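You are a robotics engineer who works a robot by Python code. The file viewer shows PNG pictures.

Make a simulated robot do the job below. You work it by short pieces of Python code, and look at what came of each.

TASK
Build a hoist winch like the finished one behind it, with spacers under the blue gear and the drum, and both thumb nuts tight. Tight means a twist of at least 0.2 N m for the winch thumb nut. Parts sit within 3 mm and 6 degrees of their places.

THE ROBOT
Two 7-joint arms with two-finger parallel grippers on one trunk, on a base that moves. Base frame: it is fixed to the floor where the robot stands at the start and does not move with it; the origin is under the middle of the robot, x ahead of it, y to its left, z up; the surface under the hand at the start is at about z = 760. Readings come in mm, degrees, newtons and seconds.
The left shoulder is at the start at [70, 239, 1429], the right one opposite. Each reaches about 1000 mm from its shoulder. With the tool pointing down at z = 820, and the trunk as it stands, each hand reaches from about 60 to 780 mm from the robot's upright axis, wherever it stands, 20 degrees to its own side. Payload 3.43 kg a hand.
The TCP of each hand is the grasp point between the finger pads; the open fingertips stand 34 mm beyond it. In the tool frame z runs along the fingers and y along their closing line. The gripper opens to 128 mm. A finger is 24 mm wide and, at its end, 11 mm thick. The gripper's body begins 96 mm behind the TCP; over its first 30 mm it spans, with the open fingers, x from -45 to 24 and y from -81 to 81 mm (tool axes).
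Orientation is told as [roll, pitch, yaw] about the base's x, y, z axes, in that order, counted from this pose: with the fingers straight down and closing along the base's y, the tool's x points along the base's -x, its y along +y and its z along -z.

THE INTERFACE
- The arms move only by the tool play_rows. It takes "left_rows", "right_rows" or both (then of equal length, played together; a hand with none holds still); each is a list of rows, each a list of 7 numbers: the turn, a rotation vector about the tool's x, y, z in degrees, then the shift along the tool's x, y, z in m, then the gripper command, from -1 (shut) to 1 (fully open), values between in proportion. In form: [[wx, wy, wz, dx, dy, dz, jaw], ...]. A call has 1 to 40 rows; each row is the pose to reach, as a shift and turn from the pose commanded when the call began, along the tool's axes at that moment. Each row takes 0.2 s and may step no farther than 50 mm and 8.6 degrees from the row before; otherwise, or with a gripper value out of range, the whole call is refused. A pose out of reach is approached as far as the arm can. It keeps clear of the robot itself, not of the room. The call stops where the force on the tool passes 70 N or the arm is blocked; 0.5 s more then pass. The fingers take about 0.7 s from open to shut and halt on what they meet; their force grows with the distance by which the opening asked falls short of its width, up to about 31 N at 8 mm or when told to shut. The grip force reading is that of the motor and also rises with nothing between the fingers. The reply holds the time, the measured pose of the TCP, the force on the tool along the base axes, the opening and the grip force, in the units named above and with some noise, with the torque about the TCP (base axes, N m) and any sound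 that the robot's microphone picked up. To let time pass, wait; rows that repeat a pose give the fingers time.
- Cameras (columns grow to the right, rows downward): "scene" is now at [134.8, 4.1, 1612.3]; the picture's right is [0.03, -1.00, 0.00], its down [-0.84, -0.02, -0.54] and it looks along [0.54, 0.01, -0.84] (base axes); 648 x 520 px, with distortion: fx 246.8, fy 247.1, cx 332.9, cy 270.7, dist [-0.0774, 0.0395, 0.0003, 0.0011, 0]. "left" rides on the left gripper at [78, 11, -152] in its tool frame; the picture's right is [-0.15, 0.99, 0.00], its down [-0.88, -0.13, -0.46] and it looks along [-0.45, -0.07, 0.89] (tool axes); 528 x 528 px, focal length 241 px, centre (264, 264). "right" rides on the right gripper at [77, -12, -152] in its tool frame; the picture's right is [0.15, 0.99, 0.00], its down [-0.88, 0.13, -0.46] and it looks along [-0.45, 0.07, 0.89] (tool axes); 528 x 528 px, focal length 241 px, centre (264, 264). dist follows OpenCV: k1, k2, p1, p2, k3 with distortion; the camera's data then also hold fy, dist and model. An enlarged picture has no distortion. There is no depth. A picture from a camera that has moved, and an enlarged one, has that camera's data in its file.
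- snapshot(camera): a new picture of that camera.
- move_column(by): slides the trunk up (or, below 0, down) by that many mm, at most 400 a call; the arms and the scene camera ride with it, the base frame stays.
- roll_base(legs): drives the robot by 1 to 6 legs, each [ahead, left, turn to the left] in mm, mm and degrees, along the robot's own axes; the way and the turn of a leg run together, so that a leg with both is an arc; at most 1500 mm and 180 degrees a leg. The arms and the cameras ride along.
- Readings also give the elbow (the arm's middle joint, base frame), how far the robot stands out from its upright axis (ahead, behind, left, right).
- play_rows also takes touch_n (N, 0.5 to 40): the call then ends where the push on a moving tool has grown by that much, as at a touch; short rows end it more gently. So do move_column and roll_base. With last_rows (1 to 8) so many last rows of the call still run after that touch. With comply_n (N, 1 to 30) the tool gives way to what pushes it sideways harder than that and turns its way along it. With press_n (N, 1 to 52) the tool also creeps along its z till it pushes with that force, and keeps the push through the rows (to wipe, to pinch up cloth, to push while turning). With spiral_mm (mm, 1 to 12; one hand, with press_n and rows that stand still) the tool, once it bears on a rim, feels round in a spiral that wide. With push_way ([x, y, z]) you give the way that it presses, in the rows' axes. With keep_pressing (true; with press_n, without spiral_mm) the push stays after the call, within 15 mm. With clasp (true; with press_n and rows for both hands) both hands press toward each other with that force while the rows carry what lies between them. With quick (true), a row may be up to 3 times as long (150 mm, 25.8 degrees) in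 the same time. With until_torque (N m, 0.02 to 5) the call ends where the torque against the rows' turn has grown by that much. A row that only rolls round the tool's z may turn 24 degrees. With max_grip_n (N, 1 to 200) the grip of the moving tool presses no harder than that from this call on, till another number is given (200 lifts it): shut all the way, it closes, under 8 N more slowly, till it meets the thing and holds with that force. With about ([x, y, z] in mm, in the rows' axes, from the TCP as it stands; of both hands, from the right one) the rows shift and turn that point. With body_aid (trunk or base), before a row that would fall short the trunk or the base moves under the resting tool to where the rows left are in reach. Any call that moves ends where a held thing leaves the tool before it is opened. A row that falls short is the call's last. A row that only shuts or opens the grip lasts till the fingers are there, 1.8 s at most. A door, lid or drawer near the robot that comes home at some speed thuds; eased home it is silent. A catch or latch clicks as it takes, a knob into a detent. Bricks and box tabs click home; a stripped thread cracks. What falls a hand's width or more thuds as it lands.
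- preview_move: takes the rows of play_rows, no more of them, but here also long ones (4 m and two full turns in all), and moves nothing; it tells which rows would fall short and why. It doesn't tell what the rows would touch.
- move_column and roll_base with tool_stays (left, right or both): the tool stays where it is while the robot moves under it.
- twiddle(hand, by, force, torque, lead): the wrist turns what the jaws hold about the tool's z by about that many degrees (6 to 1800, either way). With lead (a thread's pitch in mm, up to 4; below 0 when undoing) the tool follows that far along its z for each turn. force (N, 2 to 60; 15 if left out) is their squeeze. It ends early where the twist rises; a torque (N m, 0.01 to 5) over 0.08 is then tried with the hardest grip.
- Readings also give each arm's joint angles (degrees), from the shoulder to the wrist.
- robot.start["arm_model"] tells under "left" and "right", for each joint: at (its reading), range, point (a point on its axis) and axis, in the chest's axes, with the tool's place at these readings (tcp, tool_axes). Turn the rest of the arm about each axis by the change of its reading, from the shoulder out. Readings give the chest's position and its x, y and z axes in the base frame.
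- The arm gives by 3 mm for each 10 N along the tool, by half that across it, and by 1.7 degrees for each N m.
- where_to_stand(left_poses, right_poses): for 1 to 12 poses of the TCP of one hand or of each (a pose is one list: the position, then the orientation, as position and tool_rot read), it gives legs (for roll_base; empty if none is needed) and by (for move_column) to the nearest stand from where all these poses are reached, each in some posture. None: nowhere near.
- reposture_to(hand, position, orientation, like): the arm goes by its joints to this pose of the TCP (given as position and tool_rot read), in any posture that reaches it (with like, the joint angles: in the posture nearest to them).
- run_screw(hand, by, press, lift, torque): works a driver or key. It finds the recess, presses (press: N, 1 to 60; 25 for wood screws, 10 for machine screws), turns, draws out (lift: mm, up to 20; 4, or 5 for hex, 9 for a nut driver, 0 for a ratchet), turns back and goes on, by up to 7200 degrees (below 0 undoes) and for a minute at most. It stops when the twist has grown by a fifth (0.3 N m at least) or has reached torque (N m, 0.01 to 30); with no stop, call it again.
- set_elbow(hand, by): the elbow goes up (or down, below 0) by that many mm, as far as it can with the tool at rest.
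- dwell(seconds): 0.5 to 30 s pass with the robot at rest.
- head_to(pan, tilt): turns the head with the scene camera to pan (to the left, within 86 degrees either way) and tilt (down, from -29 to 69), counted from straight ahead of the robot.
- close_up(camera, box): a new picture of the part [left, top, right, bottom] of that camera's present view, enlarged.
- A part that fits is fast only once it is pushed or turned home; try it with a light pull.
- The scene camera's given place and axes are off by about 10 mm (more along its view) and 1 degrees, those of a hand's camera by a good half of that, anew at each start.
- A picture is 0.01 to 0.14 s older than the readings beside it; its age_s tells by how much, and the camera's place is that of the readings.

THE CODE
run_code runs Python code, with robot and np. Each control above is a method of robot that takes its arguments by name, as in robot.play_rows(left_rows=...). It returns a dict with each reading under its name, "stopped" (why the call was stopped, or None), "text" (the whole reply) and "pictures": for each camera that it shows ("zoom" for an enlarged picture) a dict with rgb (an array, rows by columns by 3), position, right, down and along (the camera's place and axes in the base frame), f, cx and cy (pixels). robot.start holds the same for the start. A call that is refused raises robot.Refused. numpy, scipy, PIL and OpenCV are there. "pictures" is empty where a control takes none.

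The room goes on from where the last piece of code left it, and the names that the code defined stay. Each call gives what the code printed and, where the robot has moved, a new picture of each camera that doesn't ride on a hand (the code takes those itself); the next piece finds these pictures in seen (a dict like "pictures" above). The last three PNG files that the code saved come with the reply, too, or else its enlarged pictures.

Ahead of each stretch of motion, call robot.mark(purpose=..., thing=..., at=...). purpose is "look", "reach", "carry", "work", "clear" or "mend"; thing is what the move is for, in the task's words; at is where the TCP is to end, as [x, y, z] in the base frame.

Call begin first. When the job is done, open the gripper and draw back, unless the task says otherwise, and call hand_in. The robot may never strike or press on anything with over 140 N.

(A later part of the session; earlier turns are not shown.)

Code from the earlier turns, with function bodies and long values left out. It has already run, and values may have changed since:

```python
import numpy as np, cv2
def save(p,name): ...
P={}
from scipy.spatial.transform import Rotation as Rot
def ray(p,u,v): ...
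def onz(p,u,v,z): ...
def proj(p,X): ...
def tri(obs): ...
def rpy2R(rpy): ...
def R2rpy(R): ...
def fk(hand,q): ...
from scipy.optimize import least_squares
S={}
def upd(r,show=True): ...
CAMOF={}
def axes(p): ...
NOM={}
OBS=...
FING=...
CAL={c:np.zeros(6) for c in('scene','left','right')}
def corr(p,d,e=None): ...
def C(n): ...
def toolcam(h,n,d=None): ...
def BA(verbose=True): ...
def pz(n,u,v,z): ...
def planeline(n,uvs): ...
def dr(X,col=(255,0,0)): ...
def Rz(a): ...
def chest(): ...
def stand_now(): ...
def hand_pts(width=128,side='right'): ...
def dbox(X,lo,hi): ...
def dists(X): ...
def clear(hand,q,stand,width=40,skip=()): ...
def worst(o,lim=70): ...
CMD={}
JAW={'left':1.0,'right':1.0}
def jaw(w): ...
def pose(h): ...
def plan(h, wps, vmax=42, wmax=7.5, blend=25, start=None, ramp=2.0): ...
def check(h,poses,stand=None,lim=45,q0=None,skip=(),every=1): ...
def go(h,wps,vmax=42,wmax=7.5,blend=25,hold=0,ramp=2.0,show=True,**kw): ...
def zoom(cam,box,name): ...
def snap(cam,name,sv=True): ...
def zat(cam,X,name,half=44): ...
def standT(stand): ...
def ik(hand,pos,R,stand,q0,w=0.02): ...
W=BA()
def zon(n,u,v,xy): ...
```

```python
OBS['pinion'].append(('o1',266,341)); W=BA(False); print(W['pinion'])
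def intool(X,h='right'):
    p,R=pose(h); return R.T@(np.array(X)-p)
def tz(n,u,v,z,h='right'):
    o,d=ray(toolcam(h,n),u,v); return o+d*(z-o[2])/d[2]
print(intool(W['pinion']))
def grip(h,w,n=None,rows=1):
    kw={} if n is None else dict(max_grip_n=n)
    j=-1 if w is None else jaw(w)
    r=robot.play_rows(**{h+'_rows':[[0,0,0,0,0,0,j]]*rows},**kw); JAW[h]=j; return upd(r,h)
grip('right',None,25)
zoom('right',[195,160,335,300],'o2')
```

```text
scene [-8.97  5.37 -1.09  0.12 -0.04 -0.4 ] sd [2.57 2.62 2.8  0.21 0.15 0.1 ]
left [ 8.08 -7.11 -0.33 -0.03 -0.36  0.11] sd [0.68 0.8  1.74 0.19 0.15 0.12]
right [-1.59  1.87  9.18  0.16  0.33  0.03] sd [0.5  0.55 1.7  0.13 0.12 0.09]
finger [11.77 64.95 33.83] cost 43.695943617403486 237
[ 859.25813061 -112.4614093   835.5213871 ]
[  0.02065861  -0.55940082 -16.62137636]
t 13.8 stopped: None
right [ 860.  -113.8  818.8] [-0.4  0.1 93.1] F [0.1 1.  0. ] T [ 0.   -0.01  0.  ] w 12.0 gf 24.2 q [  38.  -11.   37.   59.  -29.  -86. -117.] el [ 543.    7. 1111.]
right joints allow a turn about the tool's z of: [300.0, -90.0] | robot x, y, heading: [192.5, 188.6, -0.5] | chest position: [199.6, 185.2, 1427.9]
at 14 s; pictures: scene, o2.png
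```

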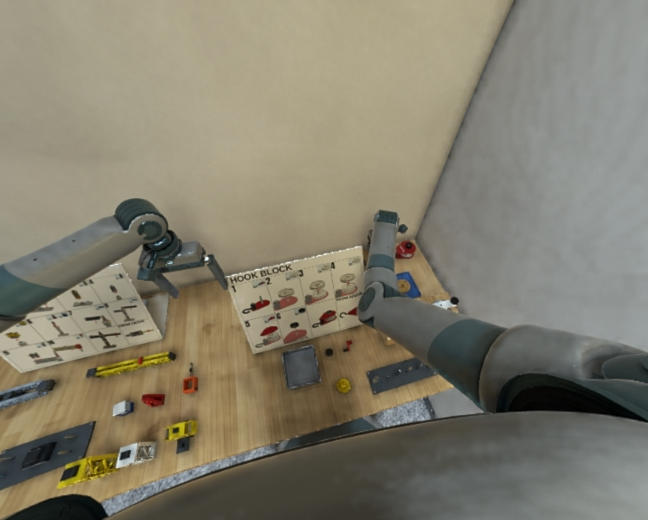

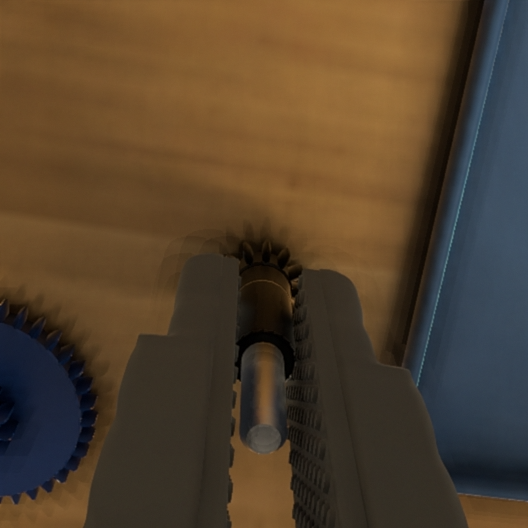

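```python
print(tz('o2',264.5,438.5,-16.6))
N_=(110,260,0,1428)
rows,poses=plan('right',[([855,-118,900],None,None),([820,-135,1010],None,None)]); qa=check('right',poses)
for y in (-34,):
  for guess in ([0,35,-10,110,35,-100,-70],[10,45,-25,110,45,-90,-60]):
    q1,e,el=ik('right',[454,-34,930],rpy2R([0,0,93]),N_,np.array(guess,float)); print(q1.round(),e,el.round())
    for t in np.linspace(0,1,9):
        o,p,R,el=clear('right',qa+(q1-qa)*t,N_,12); print(round(t,2),p.round(),R2rpy(R).round(),el.round(),worst(o,90))
```

```text
[ -0.49435916  -0.04243318 -16.6       ]
check: ik err 0.0 q [  41.  -16.   36.   90.  -37. -114. -131.] el [ 558.   46. 1133.] {'poster': (39, 'fore', (859, -113, 830)), 'bench': (37, 'hand', (859, -113, 830))}
[  -6.   31.  -15.  132.   31. -114.  -59.] 0.003213023815973864 [ 178. -197. 1057.]
0.0 [ 740.  -58. 1010.] [-0.  0. 93.] [ 476.  121. 1133.] {'poster': (26, 'hand')}
0.12 [ 730.  -99. 1008.] [-5.  4. 87.] [ 451.   80. 1099.] {'poster': (69, 'hand'), 'model2': (84, 'hand')}
0.25 [ 716. -125. 1007.] [-10.   6.  83.] [ 419.   39. 1071.] {'model2': (73, 'hand')}
0.38 [ 699. -135. 1005.] [-13.   7.  81.] [ 383.   -3. 1049.] {'model2': (59, 'hand')}
0.5 [ 676. -130.  999.] [-15.   8.  81.] [ 343.  -43. 1035.] {'model2': (39, 'hand')}
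0.62 [ 643. -114.  986.] [-15.   7.  83.] [ 301.  -84. 1029.] {'model2': (13, 'hand')}
0.75 [597. -89. 968.] [-13.   5.  86.] [ 258. -123. 1030.] {'model2': (0, 'hand')}
0.88 [535. -60. 947.] [-8.  3. 90.] [ 217. -161. 1040.] {'model': (86, 'hand'), 'model2': (25, 'hand')}
1.0 [454. -34. 930.] [ 0. -0. 93.] [ 178. -197. 1057.] {}
[   1.   44.  -29.  132.   40. -104.  -45.] 0.003804346976763419 [ 217. -269. 1111.]
0.0 [ 740.  -58. 1010.] [-0.  0. 93.] [ 476.  121. 1133.] {'poster': (26, 'hand')}
0.12 [ 745. -110. 1024.] [-8.  6. 86.] [ 457.   69. 1102.] {'poster': (82, 'hand')}
0.25 [ 746. -141. 1039.] [-15.   9.  81.] [ 430.   16. 1078.] {}
0.38 [ 740. -149. 1048.] [-21.  10.  79.] [ 398.  -36. 1061.] {}
0.5 [ 724. -137. 1044.] [-24.  10.  81.] [ 362.  -87. 1053.] {}
0.62 [ 692. -111. 1025.] [-24.   9.  84.] [ 325. -136. 1054.] {'model2': (72, 'hand')}
0.75 [638. -80. 994.] [-20.   6.  88.] [ 286. -183. 1064.] {'model2': (23, 'hand')}
0.88 [559. -52. 958.] [-12.   3.  91.] [ 250. -228. 1083.] {'model2': (25, 'hand')}
1.0 [454. -34. 930.] [ 0. -0. 93.] [ 217. -269. 1111.] {'wallR': (89, 'upper')}
at 14 s; pictures: none, as the robot has not moved
```

```python
st=stand_now()
rows,poses=plan('right',[([852,-122,880],None,None)]); qa=check('right',poses)
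for tp,guess in (([780,-120,1005],[30,35,-25,90,40,-105,-75]),([770,-120,1005],[30,30,-15,90,30,-110,-80])):
    q1,e,el=ik('right',tp,rpy2R([0,0,93]),st,np.array(guess,float)); print(q1.round(),e,el.round())
    for t in np.linspace(0,1,9):
        o,p,R,el=clear('right',qa+(q1-qa)*t,st,12); print(round(t,2),p.round(),R2rpy(R).round(),el.round(),worst(o,80))
```

```text
check: ik err 0.0 q [  38.  -13.   36.   69.  -31.  -95. -121.] el [ 546.   21. 1114.] {'poster': (39, 'fore', (858, -114, 828)), 'bench': (34, 'hand', (858, -114, 828))}
[  32.   30.  -26.   98.   42. -114.  -64.] 0.0021853962831069446 [ 492. -255. 1126.]
0.0 [ 852. -122.  880.] [ 0.  0. 93.] [ 546.   21. 1114.] {'poster': (69, 'hand')}
0.12 [ 877. -151.  920.] [-6.  1. 88.] [ 546.  -15. 1109.] {'wallB': (76, 'hand')}
0.25 [ 895. -168.  958.] [-10.   1.  86.] [ 545.  -50. 1105.] {'wallB': (67, 'hand')}
0.38 [ 904. -172.  991.] [-14.   0.  85.] [ 541.  -86. 1103.] {'wallB': (64, 'hand')}
0.5 [ 903. -166. 1014.] [-15.  -1.  86.] [ 535. -121. 1104.] {'wallB': (68, 'hand')}
0.62 [ 890. -154. 1027.] [-15.  -1.  87.] [ 527. -155. 1106.] {'wallB': (79, 'hand')}
0.75 [ 866. -139. 1028.] [-12.  -1.  89.] [ 517. -189. 1111.] {}
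0.88 [ 829. -127. 1020.] [-7. -1. 91.] [ 505. -222. 1117.] {}
1.0 [ 780. -120. 1005.] [-0. -0. 93.] [ 492. -255. 1126.] {}
[  32.   31.  -27.  100.   43. -114.  -63.] 0.006108241921394327 [ 485. -261. 1126.]
0.0 [ 852. -122.  880.] [ 0.  0. 93.] [ 546.   21. 1114.] {'poster': (69, 'hand')}
0.12 [ 877. -153.  921.] [-6.  1. 88.] [ 546.  -15. 1108.] {'wallB': (76, 'hand')}
0.25 [ 894. -171.  960.] [-11.   1.  85.] [ 544.  -52. 1104.] {'wallB': (68, 'hand')}
0.38 [ 903. -175.  993.] [-14.   0.  84.] [ 539.  -89. 1102.] {'wallB': (66, 'hand')}
0.5 [ 901. -169. 1017.] [-16.  -0.  85.] [ 532. -125. 1102.] {'wallB': (71, 'hand')}
0.62 [ 887. -156. 1029.] [-15.  -1.  87.] [ 524. -160. 1104.] {}
0.75 [ 861. -141. 1030.] [-12.  -1.  89.] [ 513. -195. 1109.] {}
0.88 [ 822. -127. 1021.] [-7. -1. 91.] [ 500. -229. 1116.] {}
1.0 [ 770. -120. 1005.] [-0. -0. 93.] [ 485. -261. 1126.] {}
at 14 s; pictures: none, as the robot has not moved
```

```python
robot.mark(purpose='carry',thing='crank pinion',at=[454,-34,826])
go('right',[([852,-122,880],[0,0,93],None)],vmax=35)
q1,e,el=ik('right',[800,-125,1000],rpy2R([0,0,93]),stand_now(),np.array([36,34,-32,90,46,-108,-60.])); print(q1.round(),el.round())
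r=upd(robot.reposture_to(hand='right',position=[800,-125,1000],orientation=[0,0,93],like=[float(x) for x in q1]),'right'); CMD.pop('right',None)
zoom('right',[195,160,335,300],'p1')
```

```text
t 14.9 stopped: None
right [ 851.3 -122.1  879.6] [-0.1 -0.1 93. ] F [ 0.5  0.  -0.4] T [-0.02  0.    0.02] w 12.0 gf 23.9 q [  38.  -14.   37.   70.  -31.  -95. -122.] el [ 541.   24. 1116.]
right joints allow a turn about the tool's z of: [60.0, -100.0] | robot x, y, heading: [192.4, 188.6, -0.5] | chest position: [199.6, 185.1, 1428.6]
  miss [-0.7 -0.1 -0.4]
[  37.   33.  -33.   93.   47. -108.  -62.] [ 507. -272. 1152.]
Traceback (most recent call last):
  File "code29", line 5, in <module>
    r=upd(robot.reposture_to(hand='right',position=[800,-125,1000],orientation=[0,0,93],like=[float(x) for x in q1]),'right'); CMD.pop('right',None)
          ~~~~~~~~~~~~~~~~~~^^^^^^^^^^^^^^^^^^^^^^^^^^^^^^^^^^^^^^^^^^^^^^^^^^^^^^^^^^^^^^^^^^^^^^^^^^^^^^^^^^^^^^^^
Refused: it found no way there; nothing moved
at 15 s; pictures: scene
```

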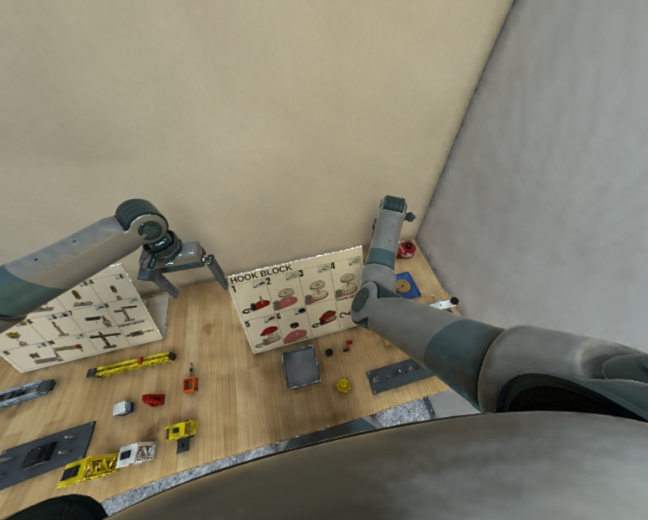

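```python
st=stand_now(); qa=np.array(S['right_joint angles'])
done=False
for tp,guess in (([790,-150,985],[33,32,-22,92,36,-108,-70]),([800,-165,940],[30,30,-15,85,30,-102,-75]),([790,-170,900],[28,25,-10,80,20,-100,-80])):
    q1,e,el=ik('right',tp,rpy2R([0,0,93]),st,np.array(guess,float)); print(tp,q1.round(),el.round())
    m=min(min(v[0] for v in clear('right',qa+(q1-qa)*t,st,12)[0].values()) for t in np.linspace(0,1,15)); print('min clearance',m)
    if m<40: continue
    try:
        r=upd(robot.reposture_to(hand='right',position=tp,orientation=[0,0,93],like=[float(x) for x in q1]),'right'); CMD.pop('right',None); done=True; break
    except robot.Refused as ex: print('refused',ex)
if done: zoom('right',[195,160,335,300],'p1')
```

```text
[790, -150, 985] [  31.   30.  -23.   93.   39. -111.  -70.] [ 484. -256. 1122.]
min clearance 68
t 17.8 stopped: None
right [ 790.3 -150.7  984.7] [ 0.2  0.1 93.2] F [-0.3  0.1 -0.7] T [-0.02  0.03  0.01] w 12.0 gf 24.3 q [  32.   31.  -24.   95.   40. -111.  -69.] el [ 482. -262. 1127.]
robot x, y, heading: [192.4, 188.6, -0.5] | chest position: [199.6, 184.5, 1428.7]
at 18 s; pictures: scene, p1.png
```

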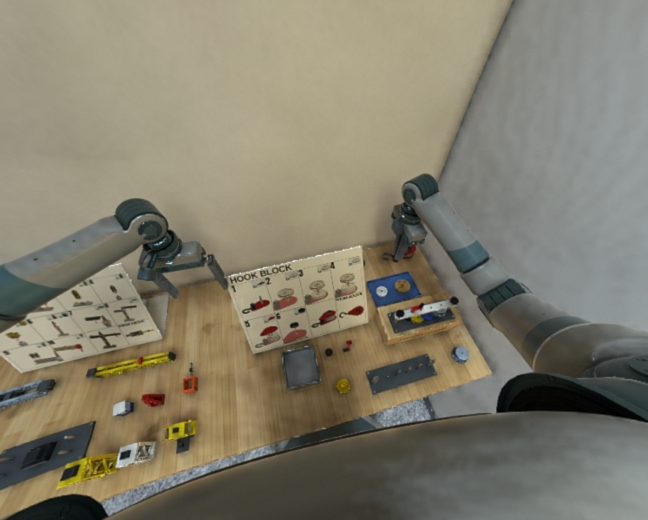

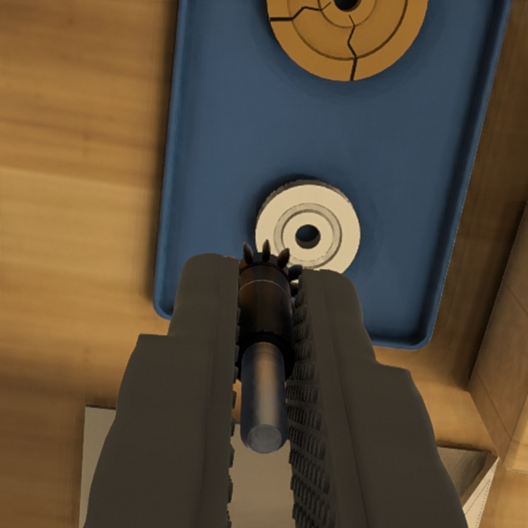

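```python
zoom('scene',[372,272,480,358],'q1')
zoom('scene',[360,325,480,405],'q2')
snap('right','R3')
```

```text
at 18 s; pictures: q1.png, q2.png, R3.png
```

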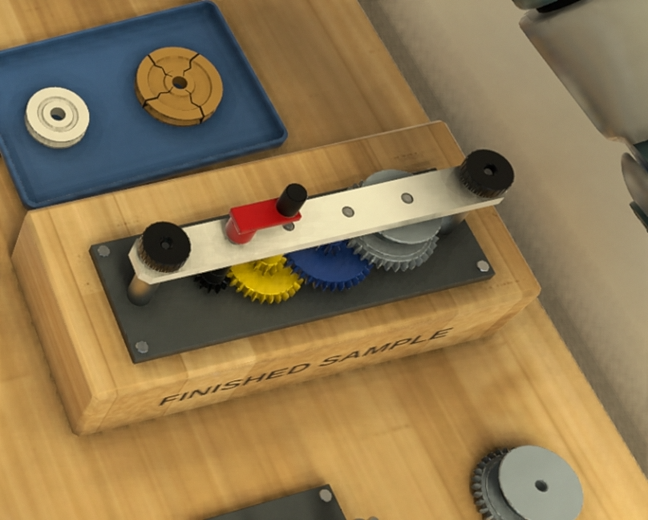

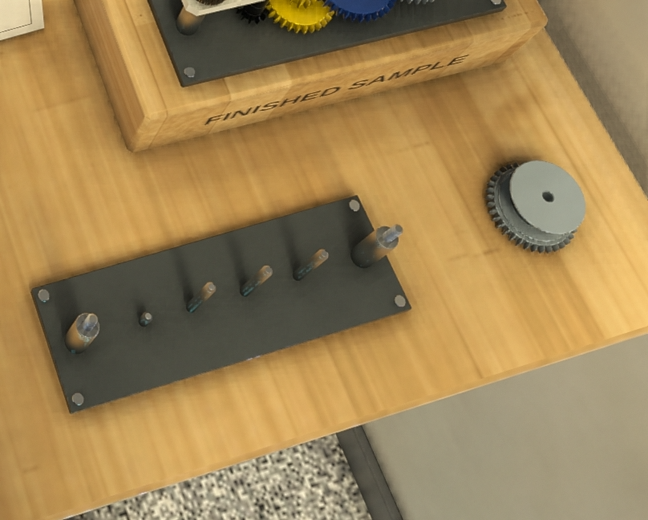

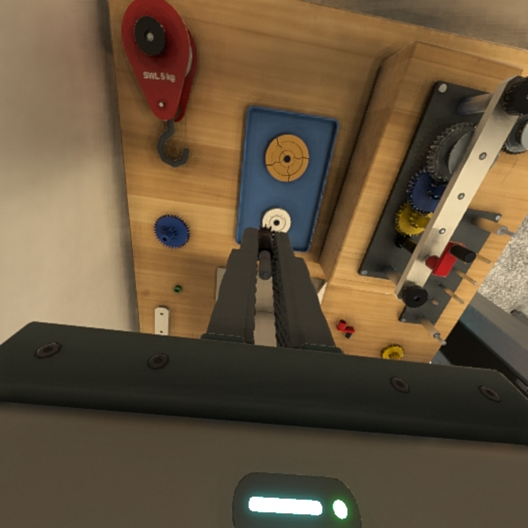

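```python
zoom('right',[385,205,490,310],'q3')
zoom('right',[400,105,520,225],'q4')
zoom('right',[130,250,218,338],'q5')
```

```text
at 18 s; pictures: q3.png, q4.png, q5.png
```

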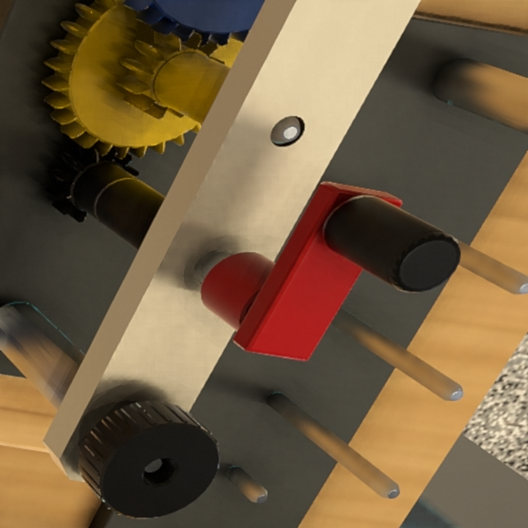

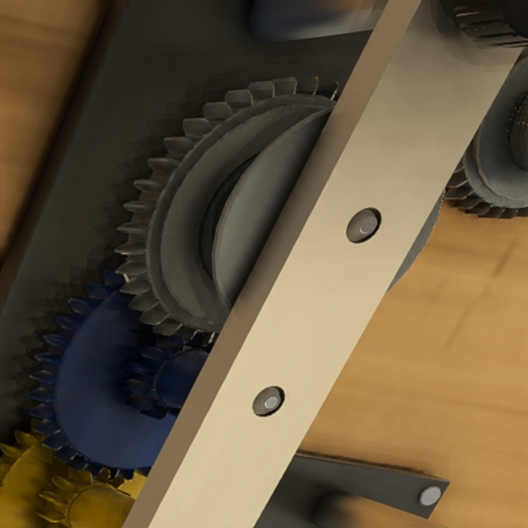

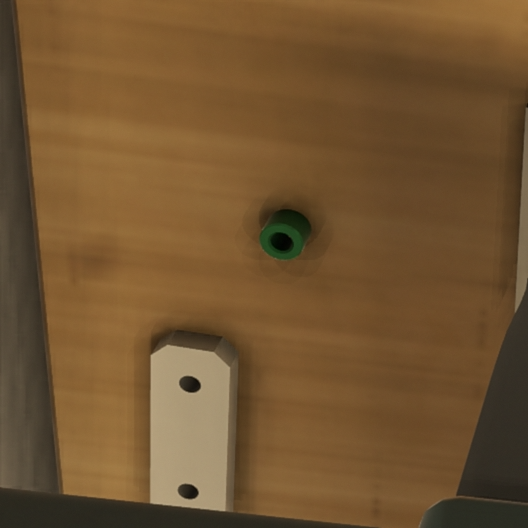

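```python
OBS.update({'mh1':[('a1',187,257),('q1',407.5,198),('q4',363.5,225.5)],'mh2':[('a1',254,266),('q1',348.5,212),('q4',268.5,401.5)],'mh3':[('a1',321,275),('q3',287.5,131)],
'mnut':[('a1',472,298),('q1',166,245),('q3',160,466)],'mknob':[('a1',369,290),('q1',295,194),('q3',430,262)],
'green':[('k3',160.5,98),('q5',282,242),('h1',460.5,321)],'br0':[('k3',307.5,193.5),('h2',68.5,294),('q5',190,384)],'br1':[('k3',432,210),('h2',156,305.5),('q5',188,491)],
'sNR':[('f1',128.5,90),('q2',400.5,301)],'sFR':[('f1',67.5,386.5),('q2',354.5,205.5),('q4',429.5,495.5)],
'pinD':[('f1',416,200),('q2',324,254),('q3',525,288)],'pinB':[('f2',38,198),('q2',268,270),('q3',457,394)],'pinY':[('f2',176,215),('q2',211,287),('q3',393,492)],'pinP':[('f2',181,273),('q2',147,316),('q3',262,497)],
'studR':[('f1',244,157),('q2',399,228)],'drum':[('b3',229.5,228),('q2',548,196.5),('q1',541,486)]})
OBS['sNL'].append(('q2',78,399));OBS['sFL'].append(('q2',44,295.5));OBS['mFL'].append(('q1',104,251));OBS['mNL'].append(('q1',142,347));OBS['wsh'].append(('p1',307.5,236))
W=BA()
```

```text
scene [-5.63  5.61 -2.39  0.18 -0.17 -0.39] sd [2.1  2.33 2.19 0.17 0.13 0.09]
left [ 8.26 -7.04 -1.24 -0.04 -0.4   0.01] sd [0.68 0.76 1.56 0.18 0.15 0.11]
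right [-1.49  1.55  8.15  0.05  0.3  -0.01] sd [0.41 0.5  1.37 0.1  0.09 0.08]
finger [11.83 65.24 33.8 ] cost 272.6631513605644 349
pBR [651.7 -29.7 769.8] [0.6 0.7 1.7]
pTR [ 799.9  -20.9 1027.3] [0.5 0.6 1.6]
pBL [620.8 387.6 765. ] [0.9 0.9 2.2]
pTL [ 771.4  398.4 1024.3] [1.4 1.  2.3]
nut1 [573.6 132.9 774.8] [0.6 0.6 1.4]
nut2 [899.6 359.  775.4] [1.  0.8 1.7]
br5 [933.1 290.5 769.1] [0.9 0.8 1.7]
sNL [420.2  17.7 768.5] [0.6 0.7 1.6]
sFL [480.2  20.6 769.1] [0.6 0.6 1.6]
yel [459.7 109.6 805.1] [0.8 1.  2.5]
blue [922.1 -67.7 796.3] [0.5 0.6 1.6]
pinion [ 859.5 -112.7  836.1] [0.4 0.5 1.4]
wsh [ 763.5 -118.9  774.3] [0.4 0.5 1.5]
osh [ 769.6 -208.8  773.5] [0.5 0.5 1.7]
mFL [636.  -93.2 839.8] [0.4 0.4 1.3]
mNL [575.7 -95.  839.1] [0.5 0.6 1.4]
hscrew [ 927.5 -236.1  802.1] [0.6 0.6 1.9]
studL [450.2   8.9 834.6] [0.6 0.7 1.5]
mh1 [ 609.7 -252.1  892.9] [0.6 0.5 1.4]
mh2 [ 608.6 -216.   892.8] [0.6 0.5 1.4]
mh3 [ 607.2 -179.8  892.3] [0.7 0.5 1.5]
mnut [ 605.4 -104.9  906.7] [0.5 0.5 1.4]
mknob [ 607.1 -171.1  937.1] [0.5 0.5 1.3]
green [907.7  38.6 770.1] [0.8 1.3 2.9]
br0 [933.7  98.2 769.3] [1.  1.8 3.2]
br1 [933.5 142.5 769.8] [1.1 2.1 3.3]
sNR [ 431.4 -194.7  770.1] [0.7 0.6 1.9]
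sFR [ 503.9 -204.9  834.6] [0.6 3.  2.6]
pinD [ 457.9 -138.3  823.7] [0.6 0.6 1.5]
pinB [ 456.2 -102.6  823.9] [0.6 0.6 1.5]
pinY [454.1 -66.5 823.6] [0.6 0.6 1.5]
pinP [452.9 -35.  784. ] [0.6 0.7 1.6]
studR [ 460.6 -183.1  836.4] [0.6 0.6 1.7]
drum [ 467.4 -306.   788.5] [0.7 0.7 1.9]
  big pBR i3 [ 3.4 -0.6]
  big pBR a1 [-3.2 -0.4]
  big pBL c2 [-2.1  0.5]
  big pTL j3 [-3.7  0.6]
  big mknob a1 [ 3.2 -0.2]
  big sFR f1 [11.5 -0.9]
  big sFR q2 [ 37.6 -46.4]
  big sFR q4 [ -1.6 -17.1]
(np.float64(105.2), np.float64(85.6), np.float64(1638.5)) [-0.2   0.01  0.03 -0.01  0.09 -0.03]
(np.float64(329.1), np.float64(167.2), np.float64(1615.6)) [ 0.   -0.15 -0.02 -0.03 -0.02  0.  ]
(np.float64(329.9), np.float64(168.9), np.float64(1615.3)) [ 0.02 -0.02 -0.04 -0.03 -0.02  0.05]
(np.float64(473.6), np.float64(298.5), np.float64(1199.2)) [ 0.32 -0.19  0.04 -0.05 -0.08  0.02]
(np.float64(474.0), np.float64(298.6), np.float64(1199.1)) [ 0.07  0.05 -0.05  0.02 -0.01  0.02]
(np.float64(581.3), np.float64(-308.5), np.float64(1236.5)) [ 0.02  0.01  0.24 -0.02  0.01 -0.01]
(np.float64(581.8), np.float64(-308.3), np.float64(1236.8)) [-0.43  0.24  0.2   0.02  0.05 -0.02]
(np.float64(670.7), np.float64(479.0), np.float64(1197.2)) [-0.09 -0.01  0.1  -0.    0.05 -0.04]
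(np.float64(773.8), np.float64(-126.0), np.float64(1238.1)) [-0.24 -0.11 -0.05  0.01  0.02  0.01]
(np.float64(806.8), np.float64(-228.8), np.float64(1137.3)) [-0.01  0.08 -0.33  0.03  0.01  0.05]
(np.float64(876.0), np.float64(-190.5), np.float64(972.0)) [ 0.16  0.09  0.03  0.01 -0.01 -0.01]
(np.float64(877.1), np.float64(-188.8), np.float64(1067.0)) [ 0.35 -0.01 -0.16  0.   -0.05 -0.02]
at 18 s; pictures: none, as the robot has not moved
```

```python
OBS['sFR']=OBS['sFR'][:2]; W=BA(False)
def legs_to(x,y,h):
    bx,by,bh=S['robot x, y, heading']; d=Rz(-bh)[:2,:2]@np.array([x-bx,y-by]); dh=h-bh; a=np.radians(dh)
    if abs(a)>1e-4:
        M=np.array([[np.sin(a),-(1-np.cos(a))],[1-np.cos(a),np.sin(a)]])/a; d=np.linalg.solve(M,d)
    return [[float(d[0]),float(d[1]),float(dh)]]
def drive(x,y,h,**kw):
    r=upd(robot.roll_base(legs=legs_to(x,y,h),**kw),'right'); CMD.clear(); return r
drive(100,255,0)
wp=[([560,-50,970],[0,0,93],None),([480,-50,920],[0,0,93],None),([453,-50,885],[0,0,93],None)]
rows,poses=plan('right',wp); check('right',poses,lim=80); print(robot.preview_move(right_rows=rows)['text'])
```

```text
scene [-5.59  4.84 -0.38  0.08 -0.17 -0.34] sd [2.08 2.3  2.15 0.17 0.13 0.09]
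left [ 8.21 -6.85  0.    0.03 -0.4   0.05] sd [0.67 0.75 1.52 0.18 0.15 0.11]
right [-1.63  1.92  9.56  0.18  0.35  0.03] sd [0.41 0.49 1.34 0.1  0.09 0.08]
finger [11.74 64.82 33.78] cost 57.384278740423625 347
t 19.8 stopped: None
right [701.1 -78.4 984.2] [ 0.1  0.  93.8] F [ 0.4 -0.2 -0.3] T [-0.02  0.02  0.03] w 12.0 gf 23.9 q [  32.   30.  -24.   95.   40. -111.  -69.] el [ 395. -196. 1122.]
robot x, y, heading: [100.7, 253.2, 0.0] | chest position: [109.3, 251.3, 1428.4]
check: ik err 0.0 q [  -5.   38.  -23.  125.   33. -101.  -55.] el [ 177. -241. 1082.] {'poster': (62, 'hand', (691, -76, 983)), 'model': (79, 'hand', (479, -50, 916)), 'model2': (17, 'hand', (662, -70, 980))}
every row is in reach
at 20 s; pictures: scene
```

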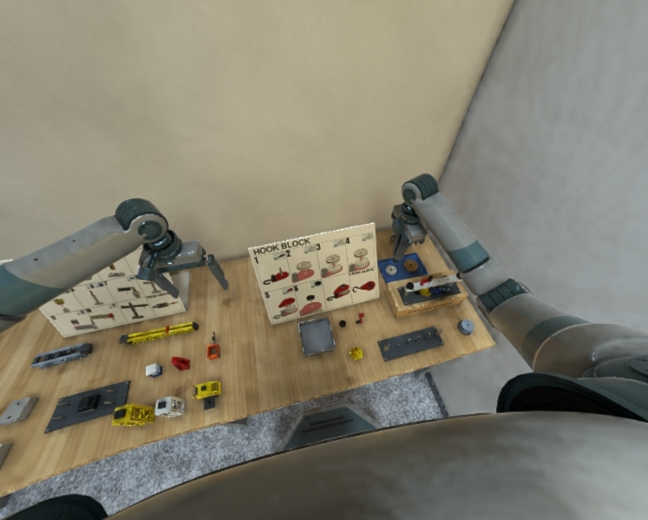

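```python
go('right',[([570,-42,975],[0,0,93],None),([470,-35,930],[0,0,93],None),([453,-35,895],[0,0,93],None)])
snap('right','R4'); zat('right',(W['pinP']+W['pinY'])/2,'r1',50); zat('right',(W['pinD']+W['studR'])/2,'r2',60)
for k in('pinP','pinY','pinB'): print(k,proj(C('r1'),W[k]).round(1))
for k in('pinB','pinD','studR'): print(k,proj(C('r2'),W[k]).round(1))
```

```text
t 22.8 stopped: None
right [453.8 -35.4 896.1] [ 0.   0.  93.2] F [-0.2  1.  -0.9] T [ 0.01 -0.04  0.02] w 12.0 gf 23.6 q [ 10.  51. -47. 127.  41. -92. -37.] el [ 246. -307. 1149.]
right joints allow a turn about the tool's z of: [250.0, -150.0] | robot x, y, heading: [100.6, 253.2, 0.0] | chest position: [105.7, 249.6, 1429.2]
  miss [ 0.8 -0.4  1.1]
r1 predicted [261.7 265.9]
r2 predicted [265.7 258.3]
pinP [247.2 317.6]
pinY [279.5 202.3]
pinB [316.6 -33.7]
pinB [197.8 662.7]
pinD [235.3 434.4]
studR [302.3  46.3]
at 23 s; pictures: scene, R4.png, r1.png, r2.png
```

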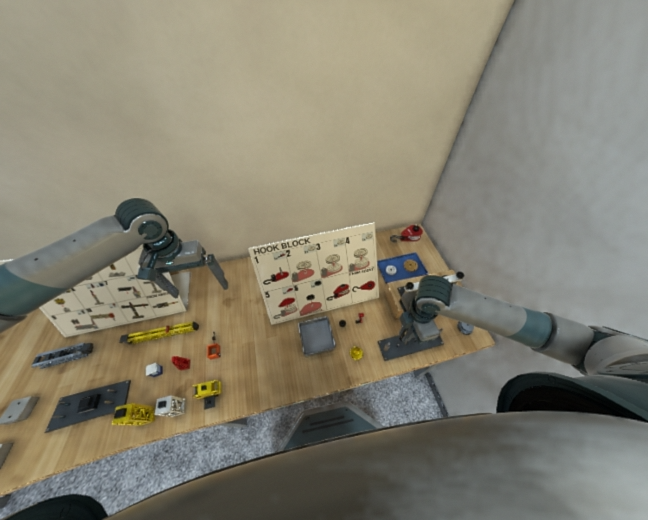

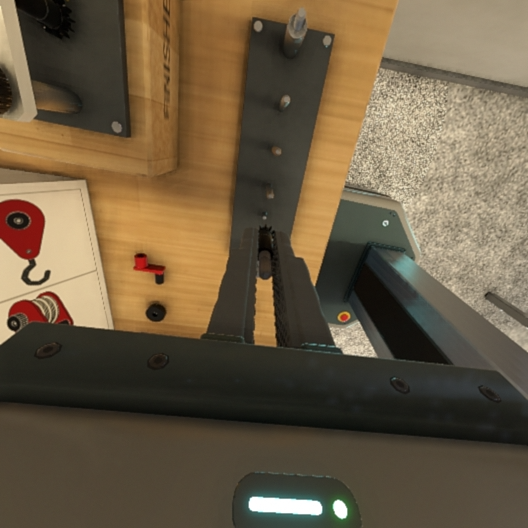

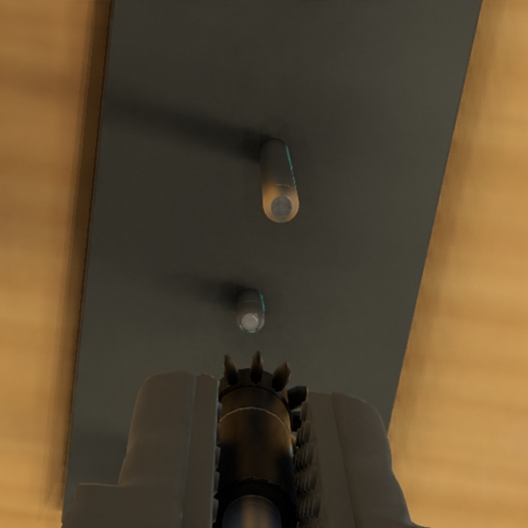

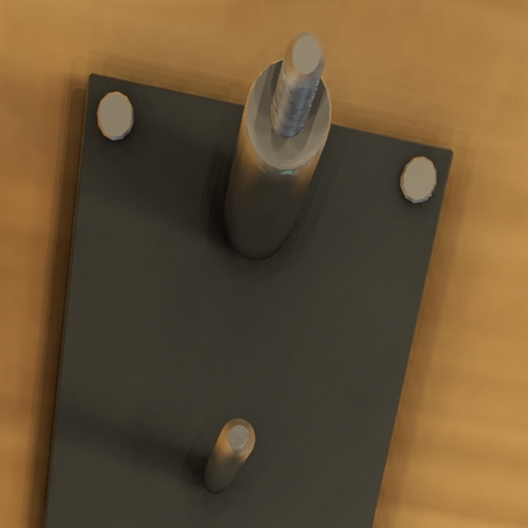

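```python
zoom('right',[232,106,320,194],'r3'); zoom('right',[105,235,193,323],'r4')
print(proj(C('r3'),W['pinB']),proj(C('r4'),W['nut1']))
zoom('right',[75,85,163,173],'r5'); print(proj(C('r5'),W['mNL']))
```

```text
[269.70002776 267.73597846] [291.40703305 478.4442833 ]
[245.18089274 246.59200462]
at 23 s; pictures: r3.png, r4.png, r5.png
```

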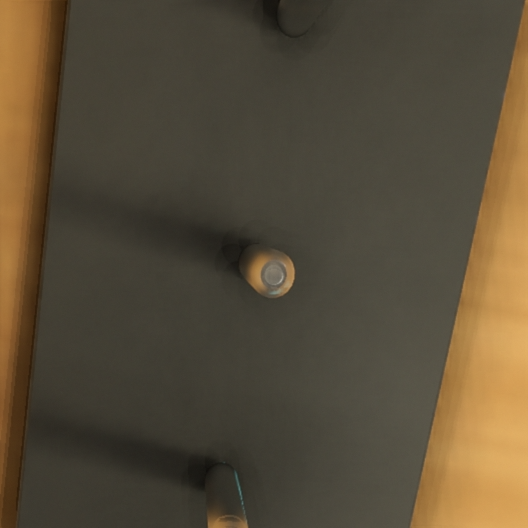

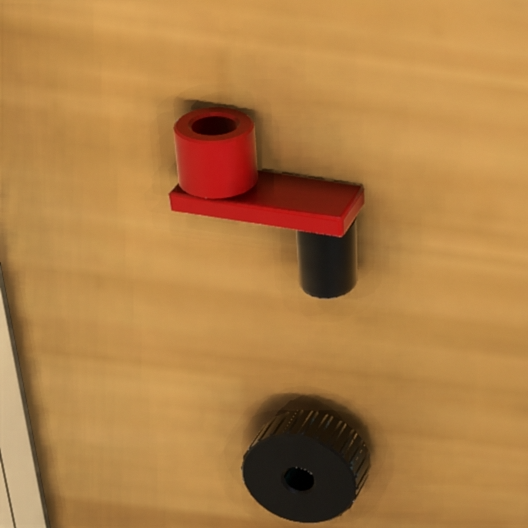

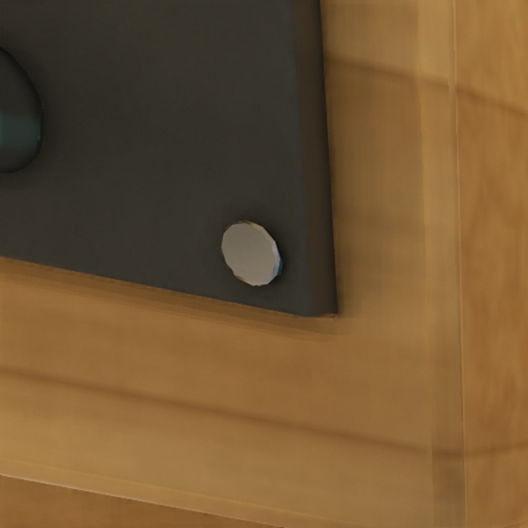

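```python
OBS['pinP'].append(('r1',250,321.5));OBS['pinY'].append(('r1',281.5,207));OBS['pinB'].append(('r3',273.5,273.5));OBS['pinD'].append(('r2',238.5,436.5));OBS['studR'].append(('r2',306.5,54))
OBS['sFR'].append(('r2',115.5,116));OBS['sNR'].append(('r2',418.5,179));OBS['nut1'].append(('r4',299,478));OBS['mNL'].append(('r5',250,253))
W=BA()
print('top',tz('p1',264.5,438.5,-16.6),'sleeve/gear line',tz('p1',265,281,49.5),tz('r1',254,408,49.5))
print('pin dia',np.linalg.norm(pz('r3',252,275,820)-pz('r3',294,275,820)),'pillar top',zon('r2',287,118,W['studR']),'pin base',zon('r2',220,476,W['pinD']))
```

```text
scene [-5.97  4.21 -0.87  0.05 -0.15 -0.32] sd [1.94 2.21 1.97 0.16 0.12 0.09]
left [ 8.06 -6.94 -0.72  0.   -0.35  0.09] sd [0.66 0.72 1.38 0.16 0.14 0.1 ]
right [-1.49  1.87  8.85  0.16  0.3   0.03] sd [0.33 0.47 1.17 0.08 0.07 0.07]
finger [11.79 65.06 33.83] cost 61.12374792620873 371
pBR [651.4 -29.3 769. ] [0.5 0.7 1.6]
pTR [ 800.2  -20.5 1026.1] [0.5 0.6 1.5]
pBL [620.7 388.1 764.2] [0.8 0.8 2.1]
pTL [ 771.6  398.2 1023.4] [1.3 1.  2.2]
nut1 [573.  133.6 773.8] [0.5 0.6 1.3]
nut2 [899.5 359.2 774.5] [0.8 0.8 1.6]
br5 [932.9 290.6 768.1] [0.8 0.8 1.6]
sNL [420.   18.2 767.7] [0.5 0.6 1.5]
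sFL [480.1  21.1 768.2] [0.5 0.6 1.5]
yel [459.5 110.2 804.5] [0.8 0.9 2.4]
blue [921.9 -67.6 795.3] [0.5 0.6 1.5]
pinion [ 859.3 -112.5  835.4] [0.3 0.4 1.3]
wsh [ 763.2 -118.7  773.4] [0.4 0.4 1.4]
osh [ 769.3 -208.7  772.8] [0.5 0.5 1.6]
mFL [635.7 -92.9 839.1] [0.4 0.4 1.3]
mNL [575.5 -94.4 838.6] [0.4 0.4 1.3]
hscrew [ 927.4 -236.2  801. ] [0.5 0.5 1.8]
studL [450.2   9.5 833.8] [0.5 0.6 1.4]
mh1 [ 609.2 -251.6  892.4] [0.5 0.4 1.3]
mh2 [ 608.2 -215.6  892.3] [0.5 0.4 1.3]
mh3 [ 607.  -179.4  891.9] [0.6 0.4 1.4]
mnut [ 605.2 -104.5  906.1] [0.5 0.5 1.3]
mknob [ 606.9 -170.5  936.6] [0.5 0.4 1.3]
green [907.9  39.1 768. ] [0.8 1.2 2.6]
br0 [934.1  99.1 766.9] [1.  1.6 2.8]
br1 [933.9 143.6 767.1] [1.  1.9 2.9]
sNR [ 430.8 -194.2  768.3] [0.5 0.5 1.5]
sFR [ 490.7 -191.1  768. ] [0.4 0.4 1.5]
pinD [ 458.  -138.2  823.4] [0.4 0.4 1.4]
pinB [ 456.1 -102.2  823.4] [0.4 0.4 1.4]
pinY [454.1 -66.  823.1] [0.4 0.5 1.4]
pinP [452.7 -34.4 783.2] [0.4 0.5 1.5]
studR [ 460.2 -182.6  834.9] [0.4 0.4 1.4]
drum [ 466.7 -305.5  787.3] [0.6 0.6 1.8]
  big pBR i3 [ 3.7 -0.5]
  big pBR a1 [-3.2 -0.5]
  big pBL c2 [-2.1  0.3]
  big pTL j3 [-3.6  0.7]
  big mknob a1 [ 3.8 -0.5]
  big mknob q1 [ 2.  -0.6]
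(np.float64(105.2), np.float64(85.6), np.float64(1638.5)) [-0.17  0.05  0.05  0.01  0.06 -0.02]
(np.float64(329.1), np.float64(167.2), np.float64(1615.6)) [ 0.01 -0.15  0.   -0.02 -0.01 -0.02]
(np.float64(329.9), np.float64(168.9), np.float64(1615.3)) [-0.02 -0.01 -0.07 -0.03  0.    0.06]
(np.float64(469.3), np.float64(-112.9), np.float64(1048.1)) [ 0.18 -0.15 -0.1  -0.   -0.05 -0.01]
(np.float64(473.6), np.float64(298.5), np.float64(1199.2)) [ 0.31 -0.15  0.   -0.04 -0.08  0.02]
(np.float64(474.0), np.float64(298.6), np.float64(1199.1)) [ 0.12  0.03 -0.02  0.01 -0.02  0.03]
(np.float64(581.3), np.float64(-308.5), np.float64(1236.5)) [-0.13  0.14  0.29 -0.    0.02 -0.  ]
(np.float64(581.8), np.float64(-308.3), np.float64(1236.8)) [-0.16  0.    0.34  0.03  0.05 -0.01]
(np.float64(670.7), np.float64(479.0), np.float64(1197.2)) [-0.12  0.05  0.13  0.01  0.05 -0.06]
(np.float64(773.8), np.float64(-126.0), np.float64(1238.1)) [-0.23 -0.05 -0.1   0.    0.01  0.02]
(np.float64(806.8), np.float64(-228.8), np.float64(1137.3)) [-0.15  0.24 -0.31  0.02  0.04  0.02]
(np.float64(876.0), np.float64(-190.5), np.float64(972.0)) [ 0.09 -0.01 -0.02 -0.   -0.01 -0.  ]
(np.float64(877.1), np.float64(-188.8), np.float64(1067.0)) [ 0.3   0.02 -0.18  0.01 -0.04 -0.02]
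top [-5.02357369e-01 -7.92273048e-03 -1.66000000e+01] sleeve/gear line [ 2.47490782  0.1811052  49.5       ] [2.67558372e+00 5.71725681e-04 4.95000000e+01]
pin dia 5.82565885556196 pillar top [ 459.82681715 -182.58655455  813.08249291] pin base [ 456.94827694 -137.77211504  772.78539536]
at 23 s; pictures: none, as the robot has not moved
```

```python
print('teeth before',tz('o1',266,142,57),'after',tz('p1',266.5,239,57),tz('r1',257,351,57))
Y0=93.0
go('right',[([452.5,-34.7,848],[0,0,Y0],None)],vmax=25,hold=1)
zoom('right',[222,180,310,268],'s1_'); print(intool(W['pinP']))
```

```text
teeth before [ 9.77647724  0.23404058 57.        ] after [ 9.90420518 -0.52934298 57.        ] [ 9.82261593 -0.52030057 57.        ]
t 23.9 stopped: None
right [453.5 -36.2 849.5] [ 0.  -0.1 93.2] F [ 0.  -0.8 -0.3] T [-0.04 -0.02  0.01] w 12.0 gf 24.2 q [  8.  49. -49. 120.  37. -86. -39.] el [ 241. -295. 1135.]
right joints allow a turn about the tool's z of: [240.0, -180.0] | robot x, y, heading: [100.7, 253.2, 0.0] | chest position: [105.6, 249.6, 1429.2]
  miss [ 1.  -1.5  1.5]
[-1.67573794  0.66571949 66.25950609]
at 24 s; pictures: scene, s1_.png
```

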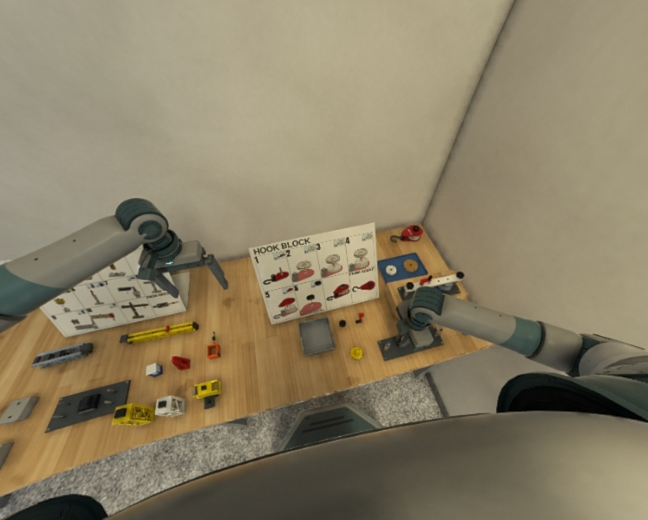

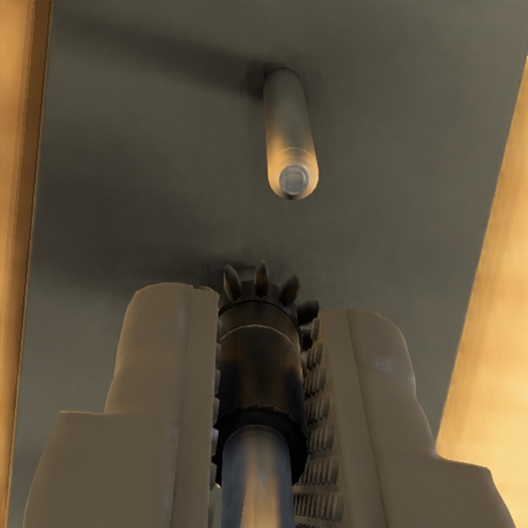

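```python
def camerr(n,u,v,k):
    X=pz(n,u,v,W[k][2]); return W[k]-X   # true TCP = reading + this
e=camerr('s1_',293,180,'pinY'); print('cam err',e)
def rebias(h='right',e=np.zeros(3)):
    p,R=pose(h); CMD[h]=(p+e,CMD[h][1] if h in CMD else R)
rebias('right',e*0.7)
go('right',[([452.7,-34.8,845],None,None),([452.7,-34.8,823],None,None)],vmax=4,blend=0,ramp=1,touch_n=5)
zoom('right',[222,180,310,268],'s2_')
```

```text
cam err [-1.37378553 -2.02410565  0.        ]
t 25.3 stopped: stopped in row 4 (right hand): the force on the tool changed by as much as was asked; the commanded pose now lies on the row's line, as far along as the tool got
right [451.3 -31.3 842.4] [ 0.  -0.1 93.2] F [ 0.3 -0.1 -0.4] T [0.   0.02 0.  ] w 12.0 gf 24.2 q [  8.  48. -49. 120.  36. -86. -39.] el [ 237. -291. 1132.]
right joints allow a turn about the tool's z of: [240.0, -180.0] | robot x, y, heading: [100.7, 253.2, 0.0] | chest position: [106.0, 249.6, 1429.1] | stopped in row 4 (right hand): the force on the tool changed by as much as was asked; the commanded pose now lies on the row's line, as far along as the tool got
at 25 s; pictures: scene, s2_.png
```

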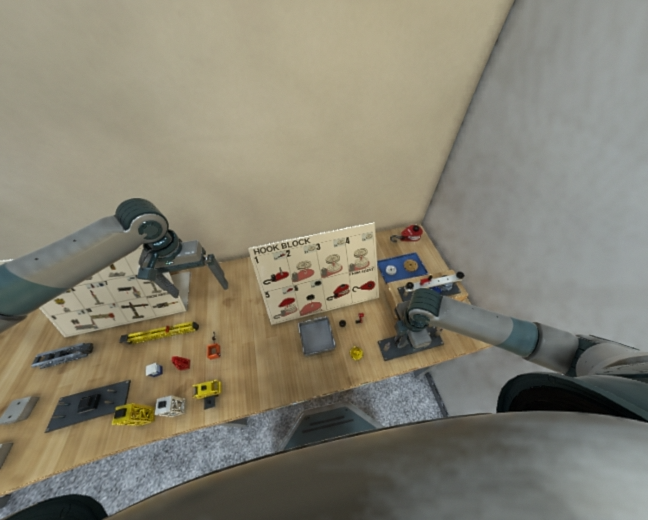

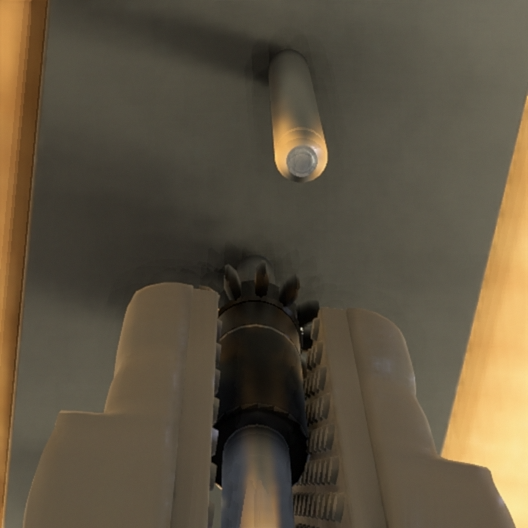

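```python
e=camerr('s2_',302,161,'pinY'); print('cam err',e,'true tcp',pose('right')[0]+e,P['s2_'].get('age_s'),P['s1_'].get('age_s'))
for n in('s1_','s2_','r1','p1'):
    p,R=P[n]['tool']; print(n,R.T@(np.array(P[n]['position'])-p),Rot.from_matrix(NOM['right'][1].T@R.T@axes(P[n])).as_rotvec(degrees=True).round(2))
for i in range(4):
    p=snap('right','_t',False); print(p['position'],p['age_s'])
zoom('right',[230,40,350,160],'s3_')
for k in('pinB','pinD'): print(k,proj(C('s3_'),W[k]))
```

```text
cam err [ 0.29341565 -1.05610758  0.        ] true tcp [451.59341565 -32.35610758 842.4       ] 0.033 0.041
s1_ [  76.31408241  -11.84362622 -152.73342576] [ 0.16  0.06 -0.1 ]
s2_ [  77.94490352  -12.35337628 -152.83627223] [ 0.22  0.1  -0.06]
r1 [  78.24439255  -11.14966521 -152.        ] [ 0.07  0.2  -0.03]
p1 [  79.16549545  -11.58234735 -152.50342147] [ 0.11 -0.04 -0.1 ]
[ 468.  -108.7  995.1] 0.033
[ 468.  -108.7  995.1] 0.033
[ 468.  -108.7  995.1] 0.033
[ 468.  -108.7  995.1] 0.033
pinB [228.8813297  470.27109471]
pinD [282.86472573 152.66090883]
at 25 s; pictures: s3_.png
```

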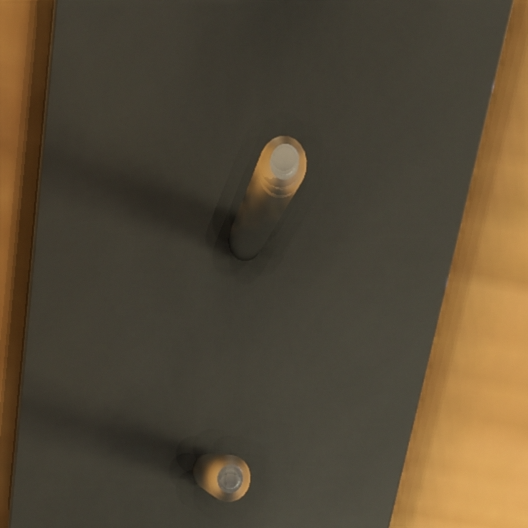

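```python
sm=[(P[n]['tool'][1].T@(np.array(P[n]['position'])-P[n]['tool'][0]),P[n]['tool'][1].T@axes(P[n])) for n in('R2','o1','o2','p1','r1','s1_','s2_')]
NOM['right']=((np.sum([s[0] for s in sm],0)+NOM['right'][0]+3*np.array([77,-12,-152]))/11,Rot.from_matrix([s[1] for s in sm]+[NOM['right'][1]]).mean().as_matrix()); print(NOM['right'][0])
NOM['left']=(np.array([77.7,11,-151.7]),NOM['left'][1])
import inspect
def BA(verbose=True):
    names=list(OBS); cams=['scene','left','right']
    key=lambda n:tuple(np.round(P[n]['position'],2))
    groups=sorted({key(n) for k in OBS for n,_,_ in OBS[k]})
    X0=[tri([(C(n),u,v) for n,u,v in OBS[k]])[0] for k in names]
    x0=np.r_[np.concatenate([CAL[c] for c in cams]),[11.8,65,34],np.zeros(6*len(groups)),np.ravel(X0)]
    o=21+6*len(groups)
    def f(x,det=False):
        res=[];lab=[];cache={}
        for i,k in enumerate(names):
            X=x[o+3*i:o+3*i+3]
            for n,u,v in OBS[k]:
                if n not in cache:
                    ci=cams.index(CAMOF[n]); gi=groups.index(key(n)); cache[n]=corr(P[n],x[6*ci:6*ci+6],x[21+6*gi:27+6*gi])
                e=(proj(cache[n],X)-[u,v])/1.0; res+=list(e); lab.append((k,n,e))
        for h,n,u,v,sx,sy in FING:
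            ci=cams.index(h); e=(proj(toolcam(h,n,x[6*ci:6*ci+6]),[sx*x[18],sy*x[19],x[20]])-[u,v])/2; res+=list(e); lab.append(('fing',n,e))
        if det: return lab
        res+=list(x[:18]/np.array([8,8,12,.8,.8,.8]+[4,4,6,.5,.5,.5]*2))
        res+=[(x[18]-12)/.5,(x[19]-64.8)/.5,(x[20]-34)/.7]
        res+=list(x[21:o]/np.tile([.6,.6,.6,.08,.08,.08],len(groups)))
        return np.array(res)
    s=least_squares(f,x0,loss='soft_l1',f_scale=2)
    for i,c in enumerate(cams): CAL[c]=s.x[6*i:6*i+6].copy()
    print('right',CAL['right'].round(2),'finger',s.x[18:21].round(2),'cost',round(s.cost),len(s.fun))
    W={k:s.x[o+3*i:o+3*i+3] for i,k in enumerate(names)}
    if verbose: print({k:W[k].round(1).tolist() for k in names if k[:3] in('pin','stu','gre','blu','dru','yel','nut','ora') or k[:2]=='br'})
    return W
OBS['pinY'].append(('s2_',302,161));OBS['pinB'].append(('s3_',230,478.5));OBS['pinD'].append(('s3_',284.5,160))
W=BA()
def lm(n,u,v,z,h='right'):
    # landmark at world height z, in the tool frame
    p,R=P[n]['tool']; o,d=ray(toolcam(h,n),u,v); t=(z-p[2]-R[2]@o)/(R[2]@d); return o+t*d
def tcp_from(obs,h='right'):
    out=[W[k]-P[n]['tool'][1]@lm(n,u,v,W[k][2],h) for n,u,v,k in obs]; print('  tcp by landmarks',np.round(out,1).tolist()); return np.mean(out,0)
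tcp_from([('s2_',302,161,'pinY'),('s3_',230,478.5,'pinB'),('s3_',284.5,160,'pinD')])
tcp_from([('s1_',293,180,'pinY')]); tcp_from([('r1',250,321.5,'pinP'),('r1',281.5,207,'pinY')])
print('top',tz('p1',264.5,438.5,-16.6),tz('r1',257,351,57))
for a,b in [('studR','pinD'),('pinD','pinB'),('pinB','pinY'),('pinY','pinP'),('pinP','studL')]: print(a,b,np.linalg.norm((W[a]-W[b])[:2]).round(2))
```

```text
[  77.82271815  -11.78063198 -152.43035825]
right [-1.3   1.59  8.78  0.14  0.3   0.07] finger [11.8  65.15 33.82] cost 74 383
{'nut1': [573.0, 133.4, 774.2], 'nut2': [899.2, 358.8, 774.9], 'br5': [932.6, 290.3, 768.5], 'yel': [459.8, 110.1, 804.6], 'blue': [921.8, -67.6, 795.1], 'pinion': [859.1, -112.5, 835.1], 'studL': [450.2, 9.6, 834.1], 'green': [907.6, 39.2, 767.9], 'br0': [933.9, 99.2, 766.7], 'br1': [933.7, 143.8, 766.9], 'pinD': [457.8, -138.0, 823.7], 'pinB': [456.0, -102.0, 823.6], 'pinY': [454.1, -65.9, 823.5], 'pinP': [452.7, -34.4, 783.7], 'studR': [460.0, -182.4, 835.1], 'drum': [466.4, -305.3, 787.2]}
  tcp by landmarks [[452.2, -32.2, 842.4], [452.3, -32.2, 842.4], [452.3, -32.1, 842.4]]
  tcp by landmarks [[452.3, -36.3, 849.5]]
  tcp by landmarks [[453.1, -35.7, 896.1], [453.1, -35.6, 896.1]]
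top [ -0.72118645  -0.03705006 -16.6       ] [ 9.76751604 -0.49617113 57.        ]
studR pinD 44.41
pinD pinB 36.04
pinB pinY 36.2
pinY pinP 31.57
pinP studL 44.04
at 25 s; pictures: none, as the robot has not moved
```

```python
def rel(h,steps,vmax=4,**kw):
    # steps: cumulative base-frame shifts from the commanded pose
    p,R=CMD.get(h) or pose(h); CMD[h]=(p,R)
    return go(h,[(p+np.array(s,float),None,None) for s in steps],vmax=vmax,blend=0,ramp=1,**kw)
rel('right',[[0.15,-2.7,1],[0.15,-2.7,-19]],touch_n=6)
zoom('right',[222,180,310,268],'s4_')
```

```text
t 27.6 stopped: stopped in row 7 (right hand): the force on the tool changed by as much as was asked; the commanded pose now lies on the row's line, as far along as the tool got
right [452.7 -34.9 827.1] [-0.1 -0.3 93.3] F [ 1.5  1.6 -0.8] T [ 0.06 -0.03 -0.01] w 12.0 gf 23.9 q [  8.  48. -50. 117.  36. -83. -40.] el [ 235. -291. 1130.]
right joints allow a turn about the tool's z of: [240.0, -180.0] | robot x, y, heading: [100.7, 253.2, 0.0] | chest position: [106.0, 249.9, 1429.1] | stopped in row 7 (right hand): the force on the tool changed by as much as was asked; the commanded pose now lies on the row's line, as far along as the tool got
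at 28 s; pictures: scene, s4_.png
```

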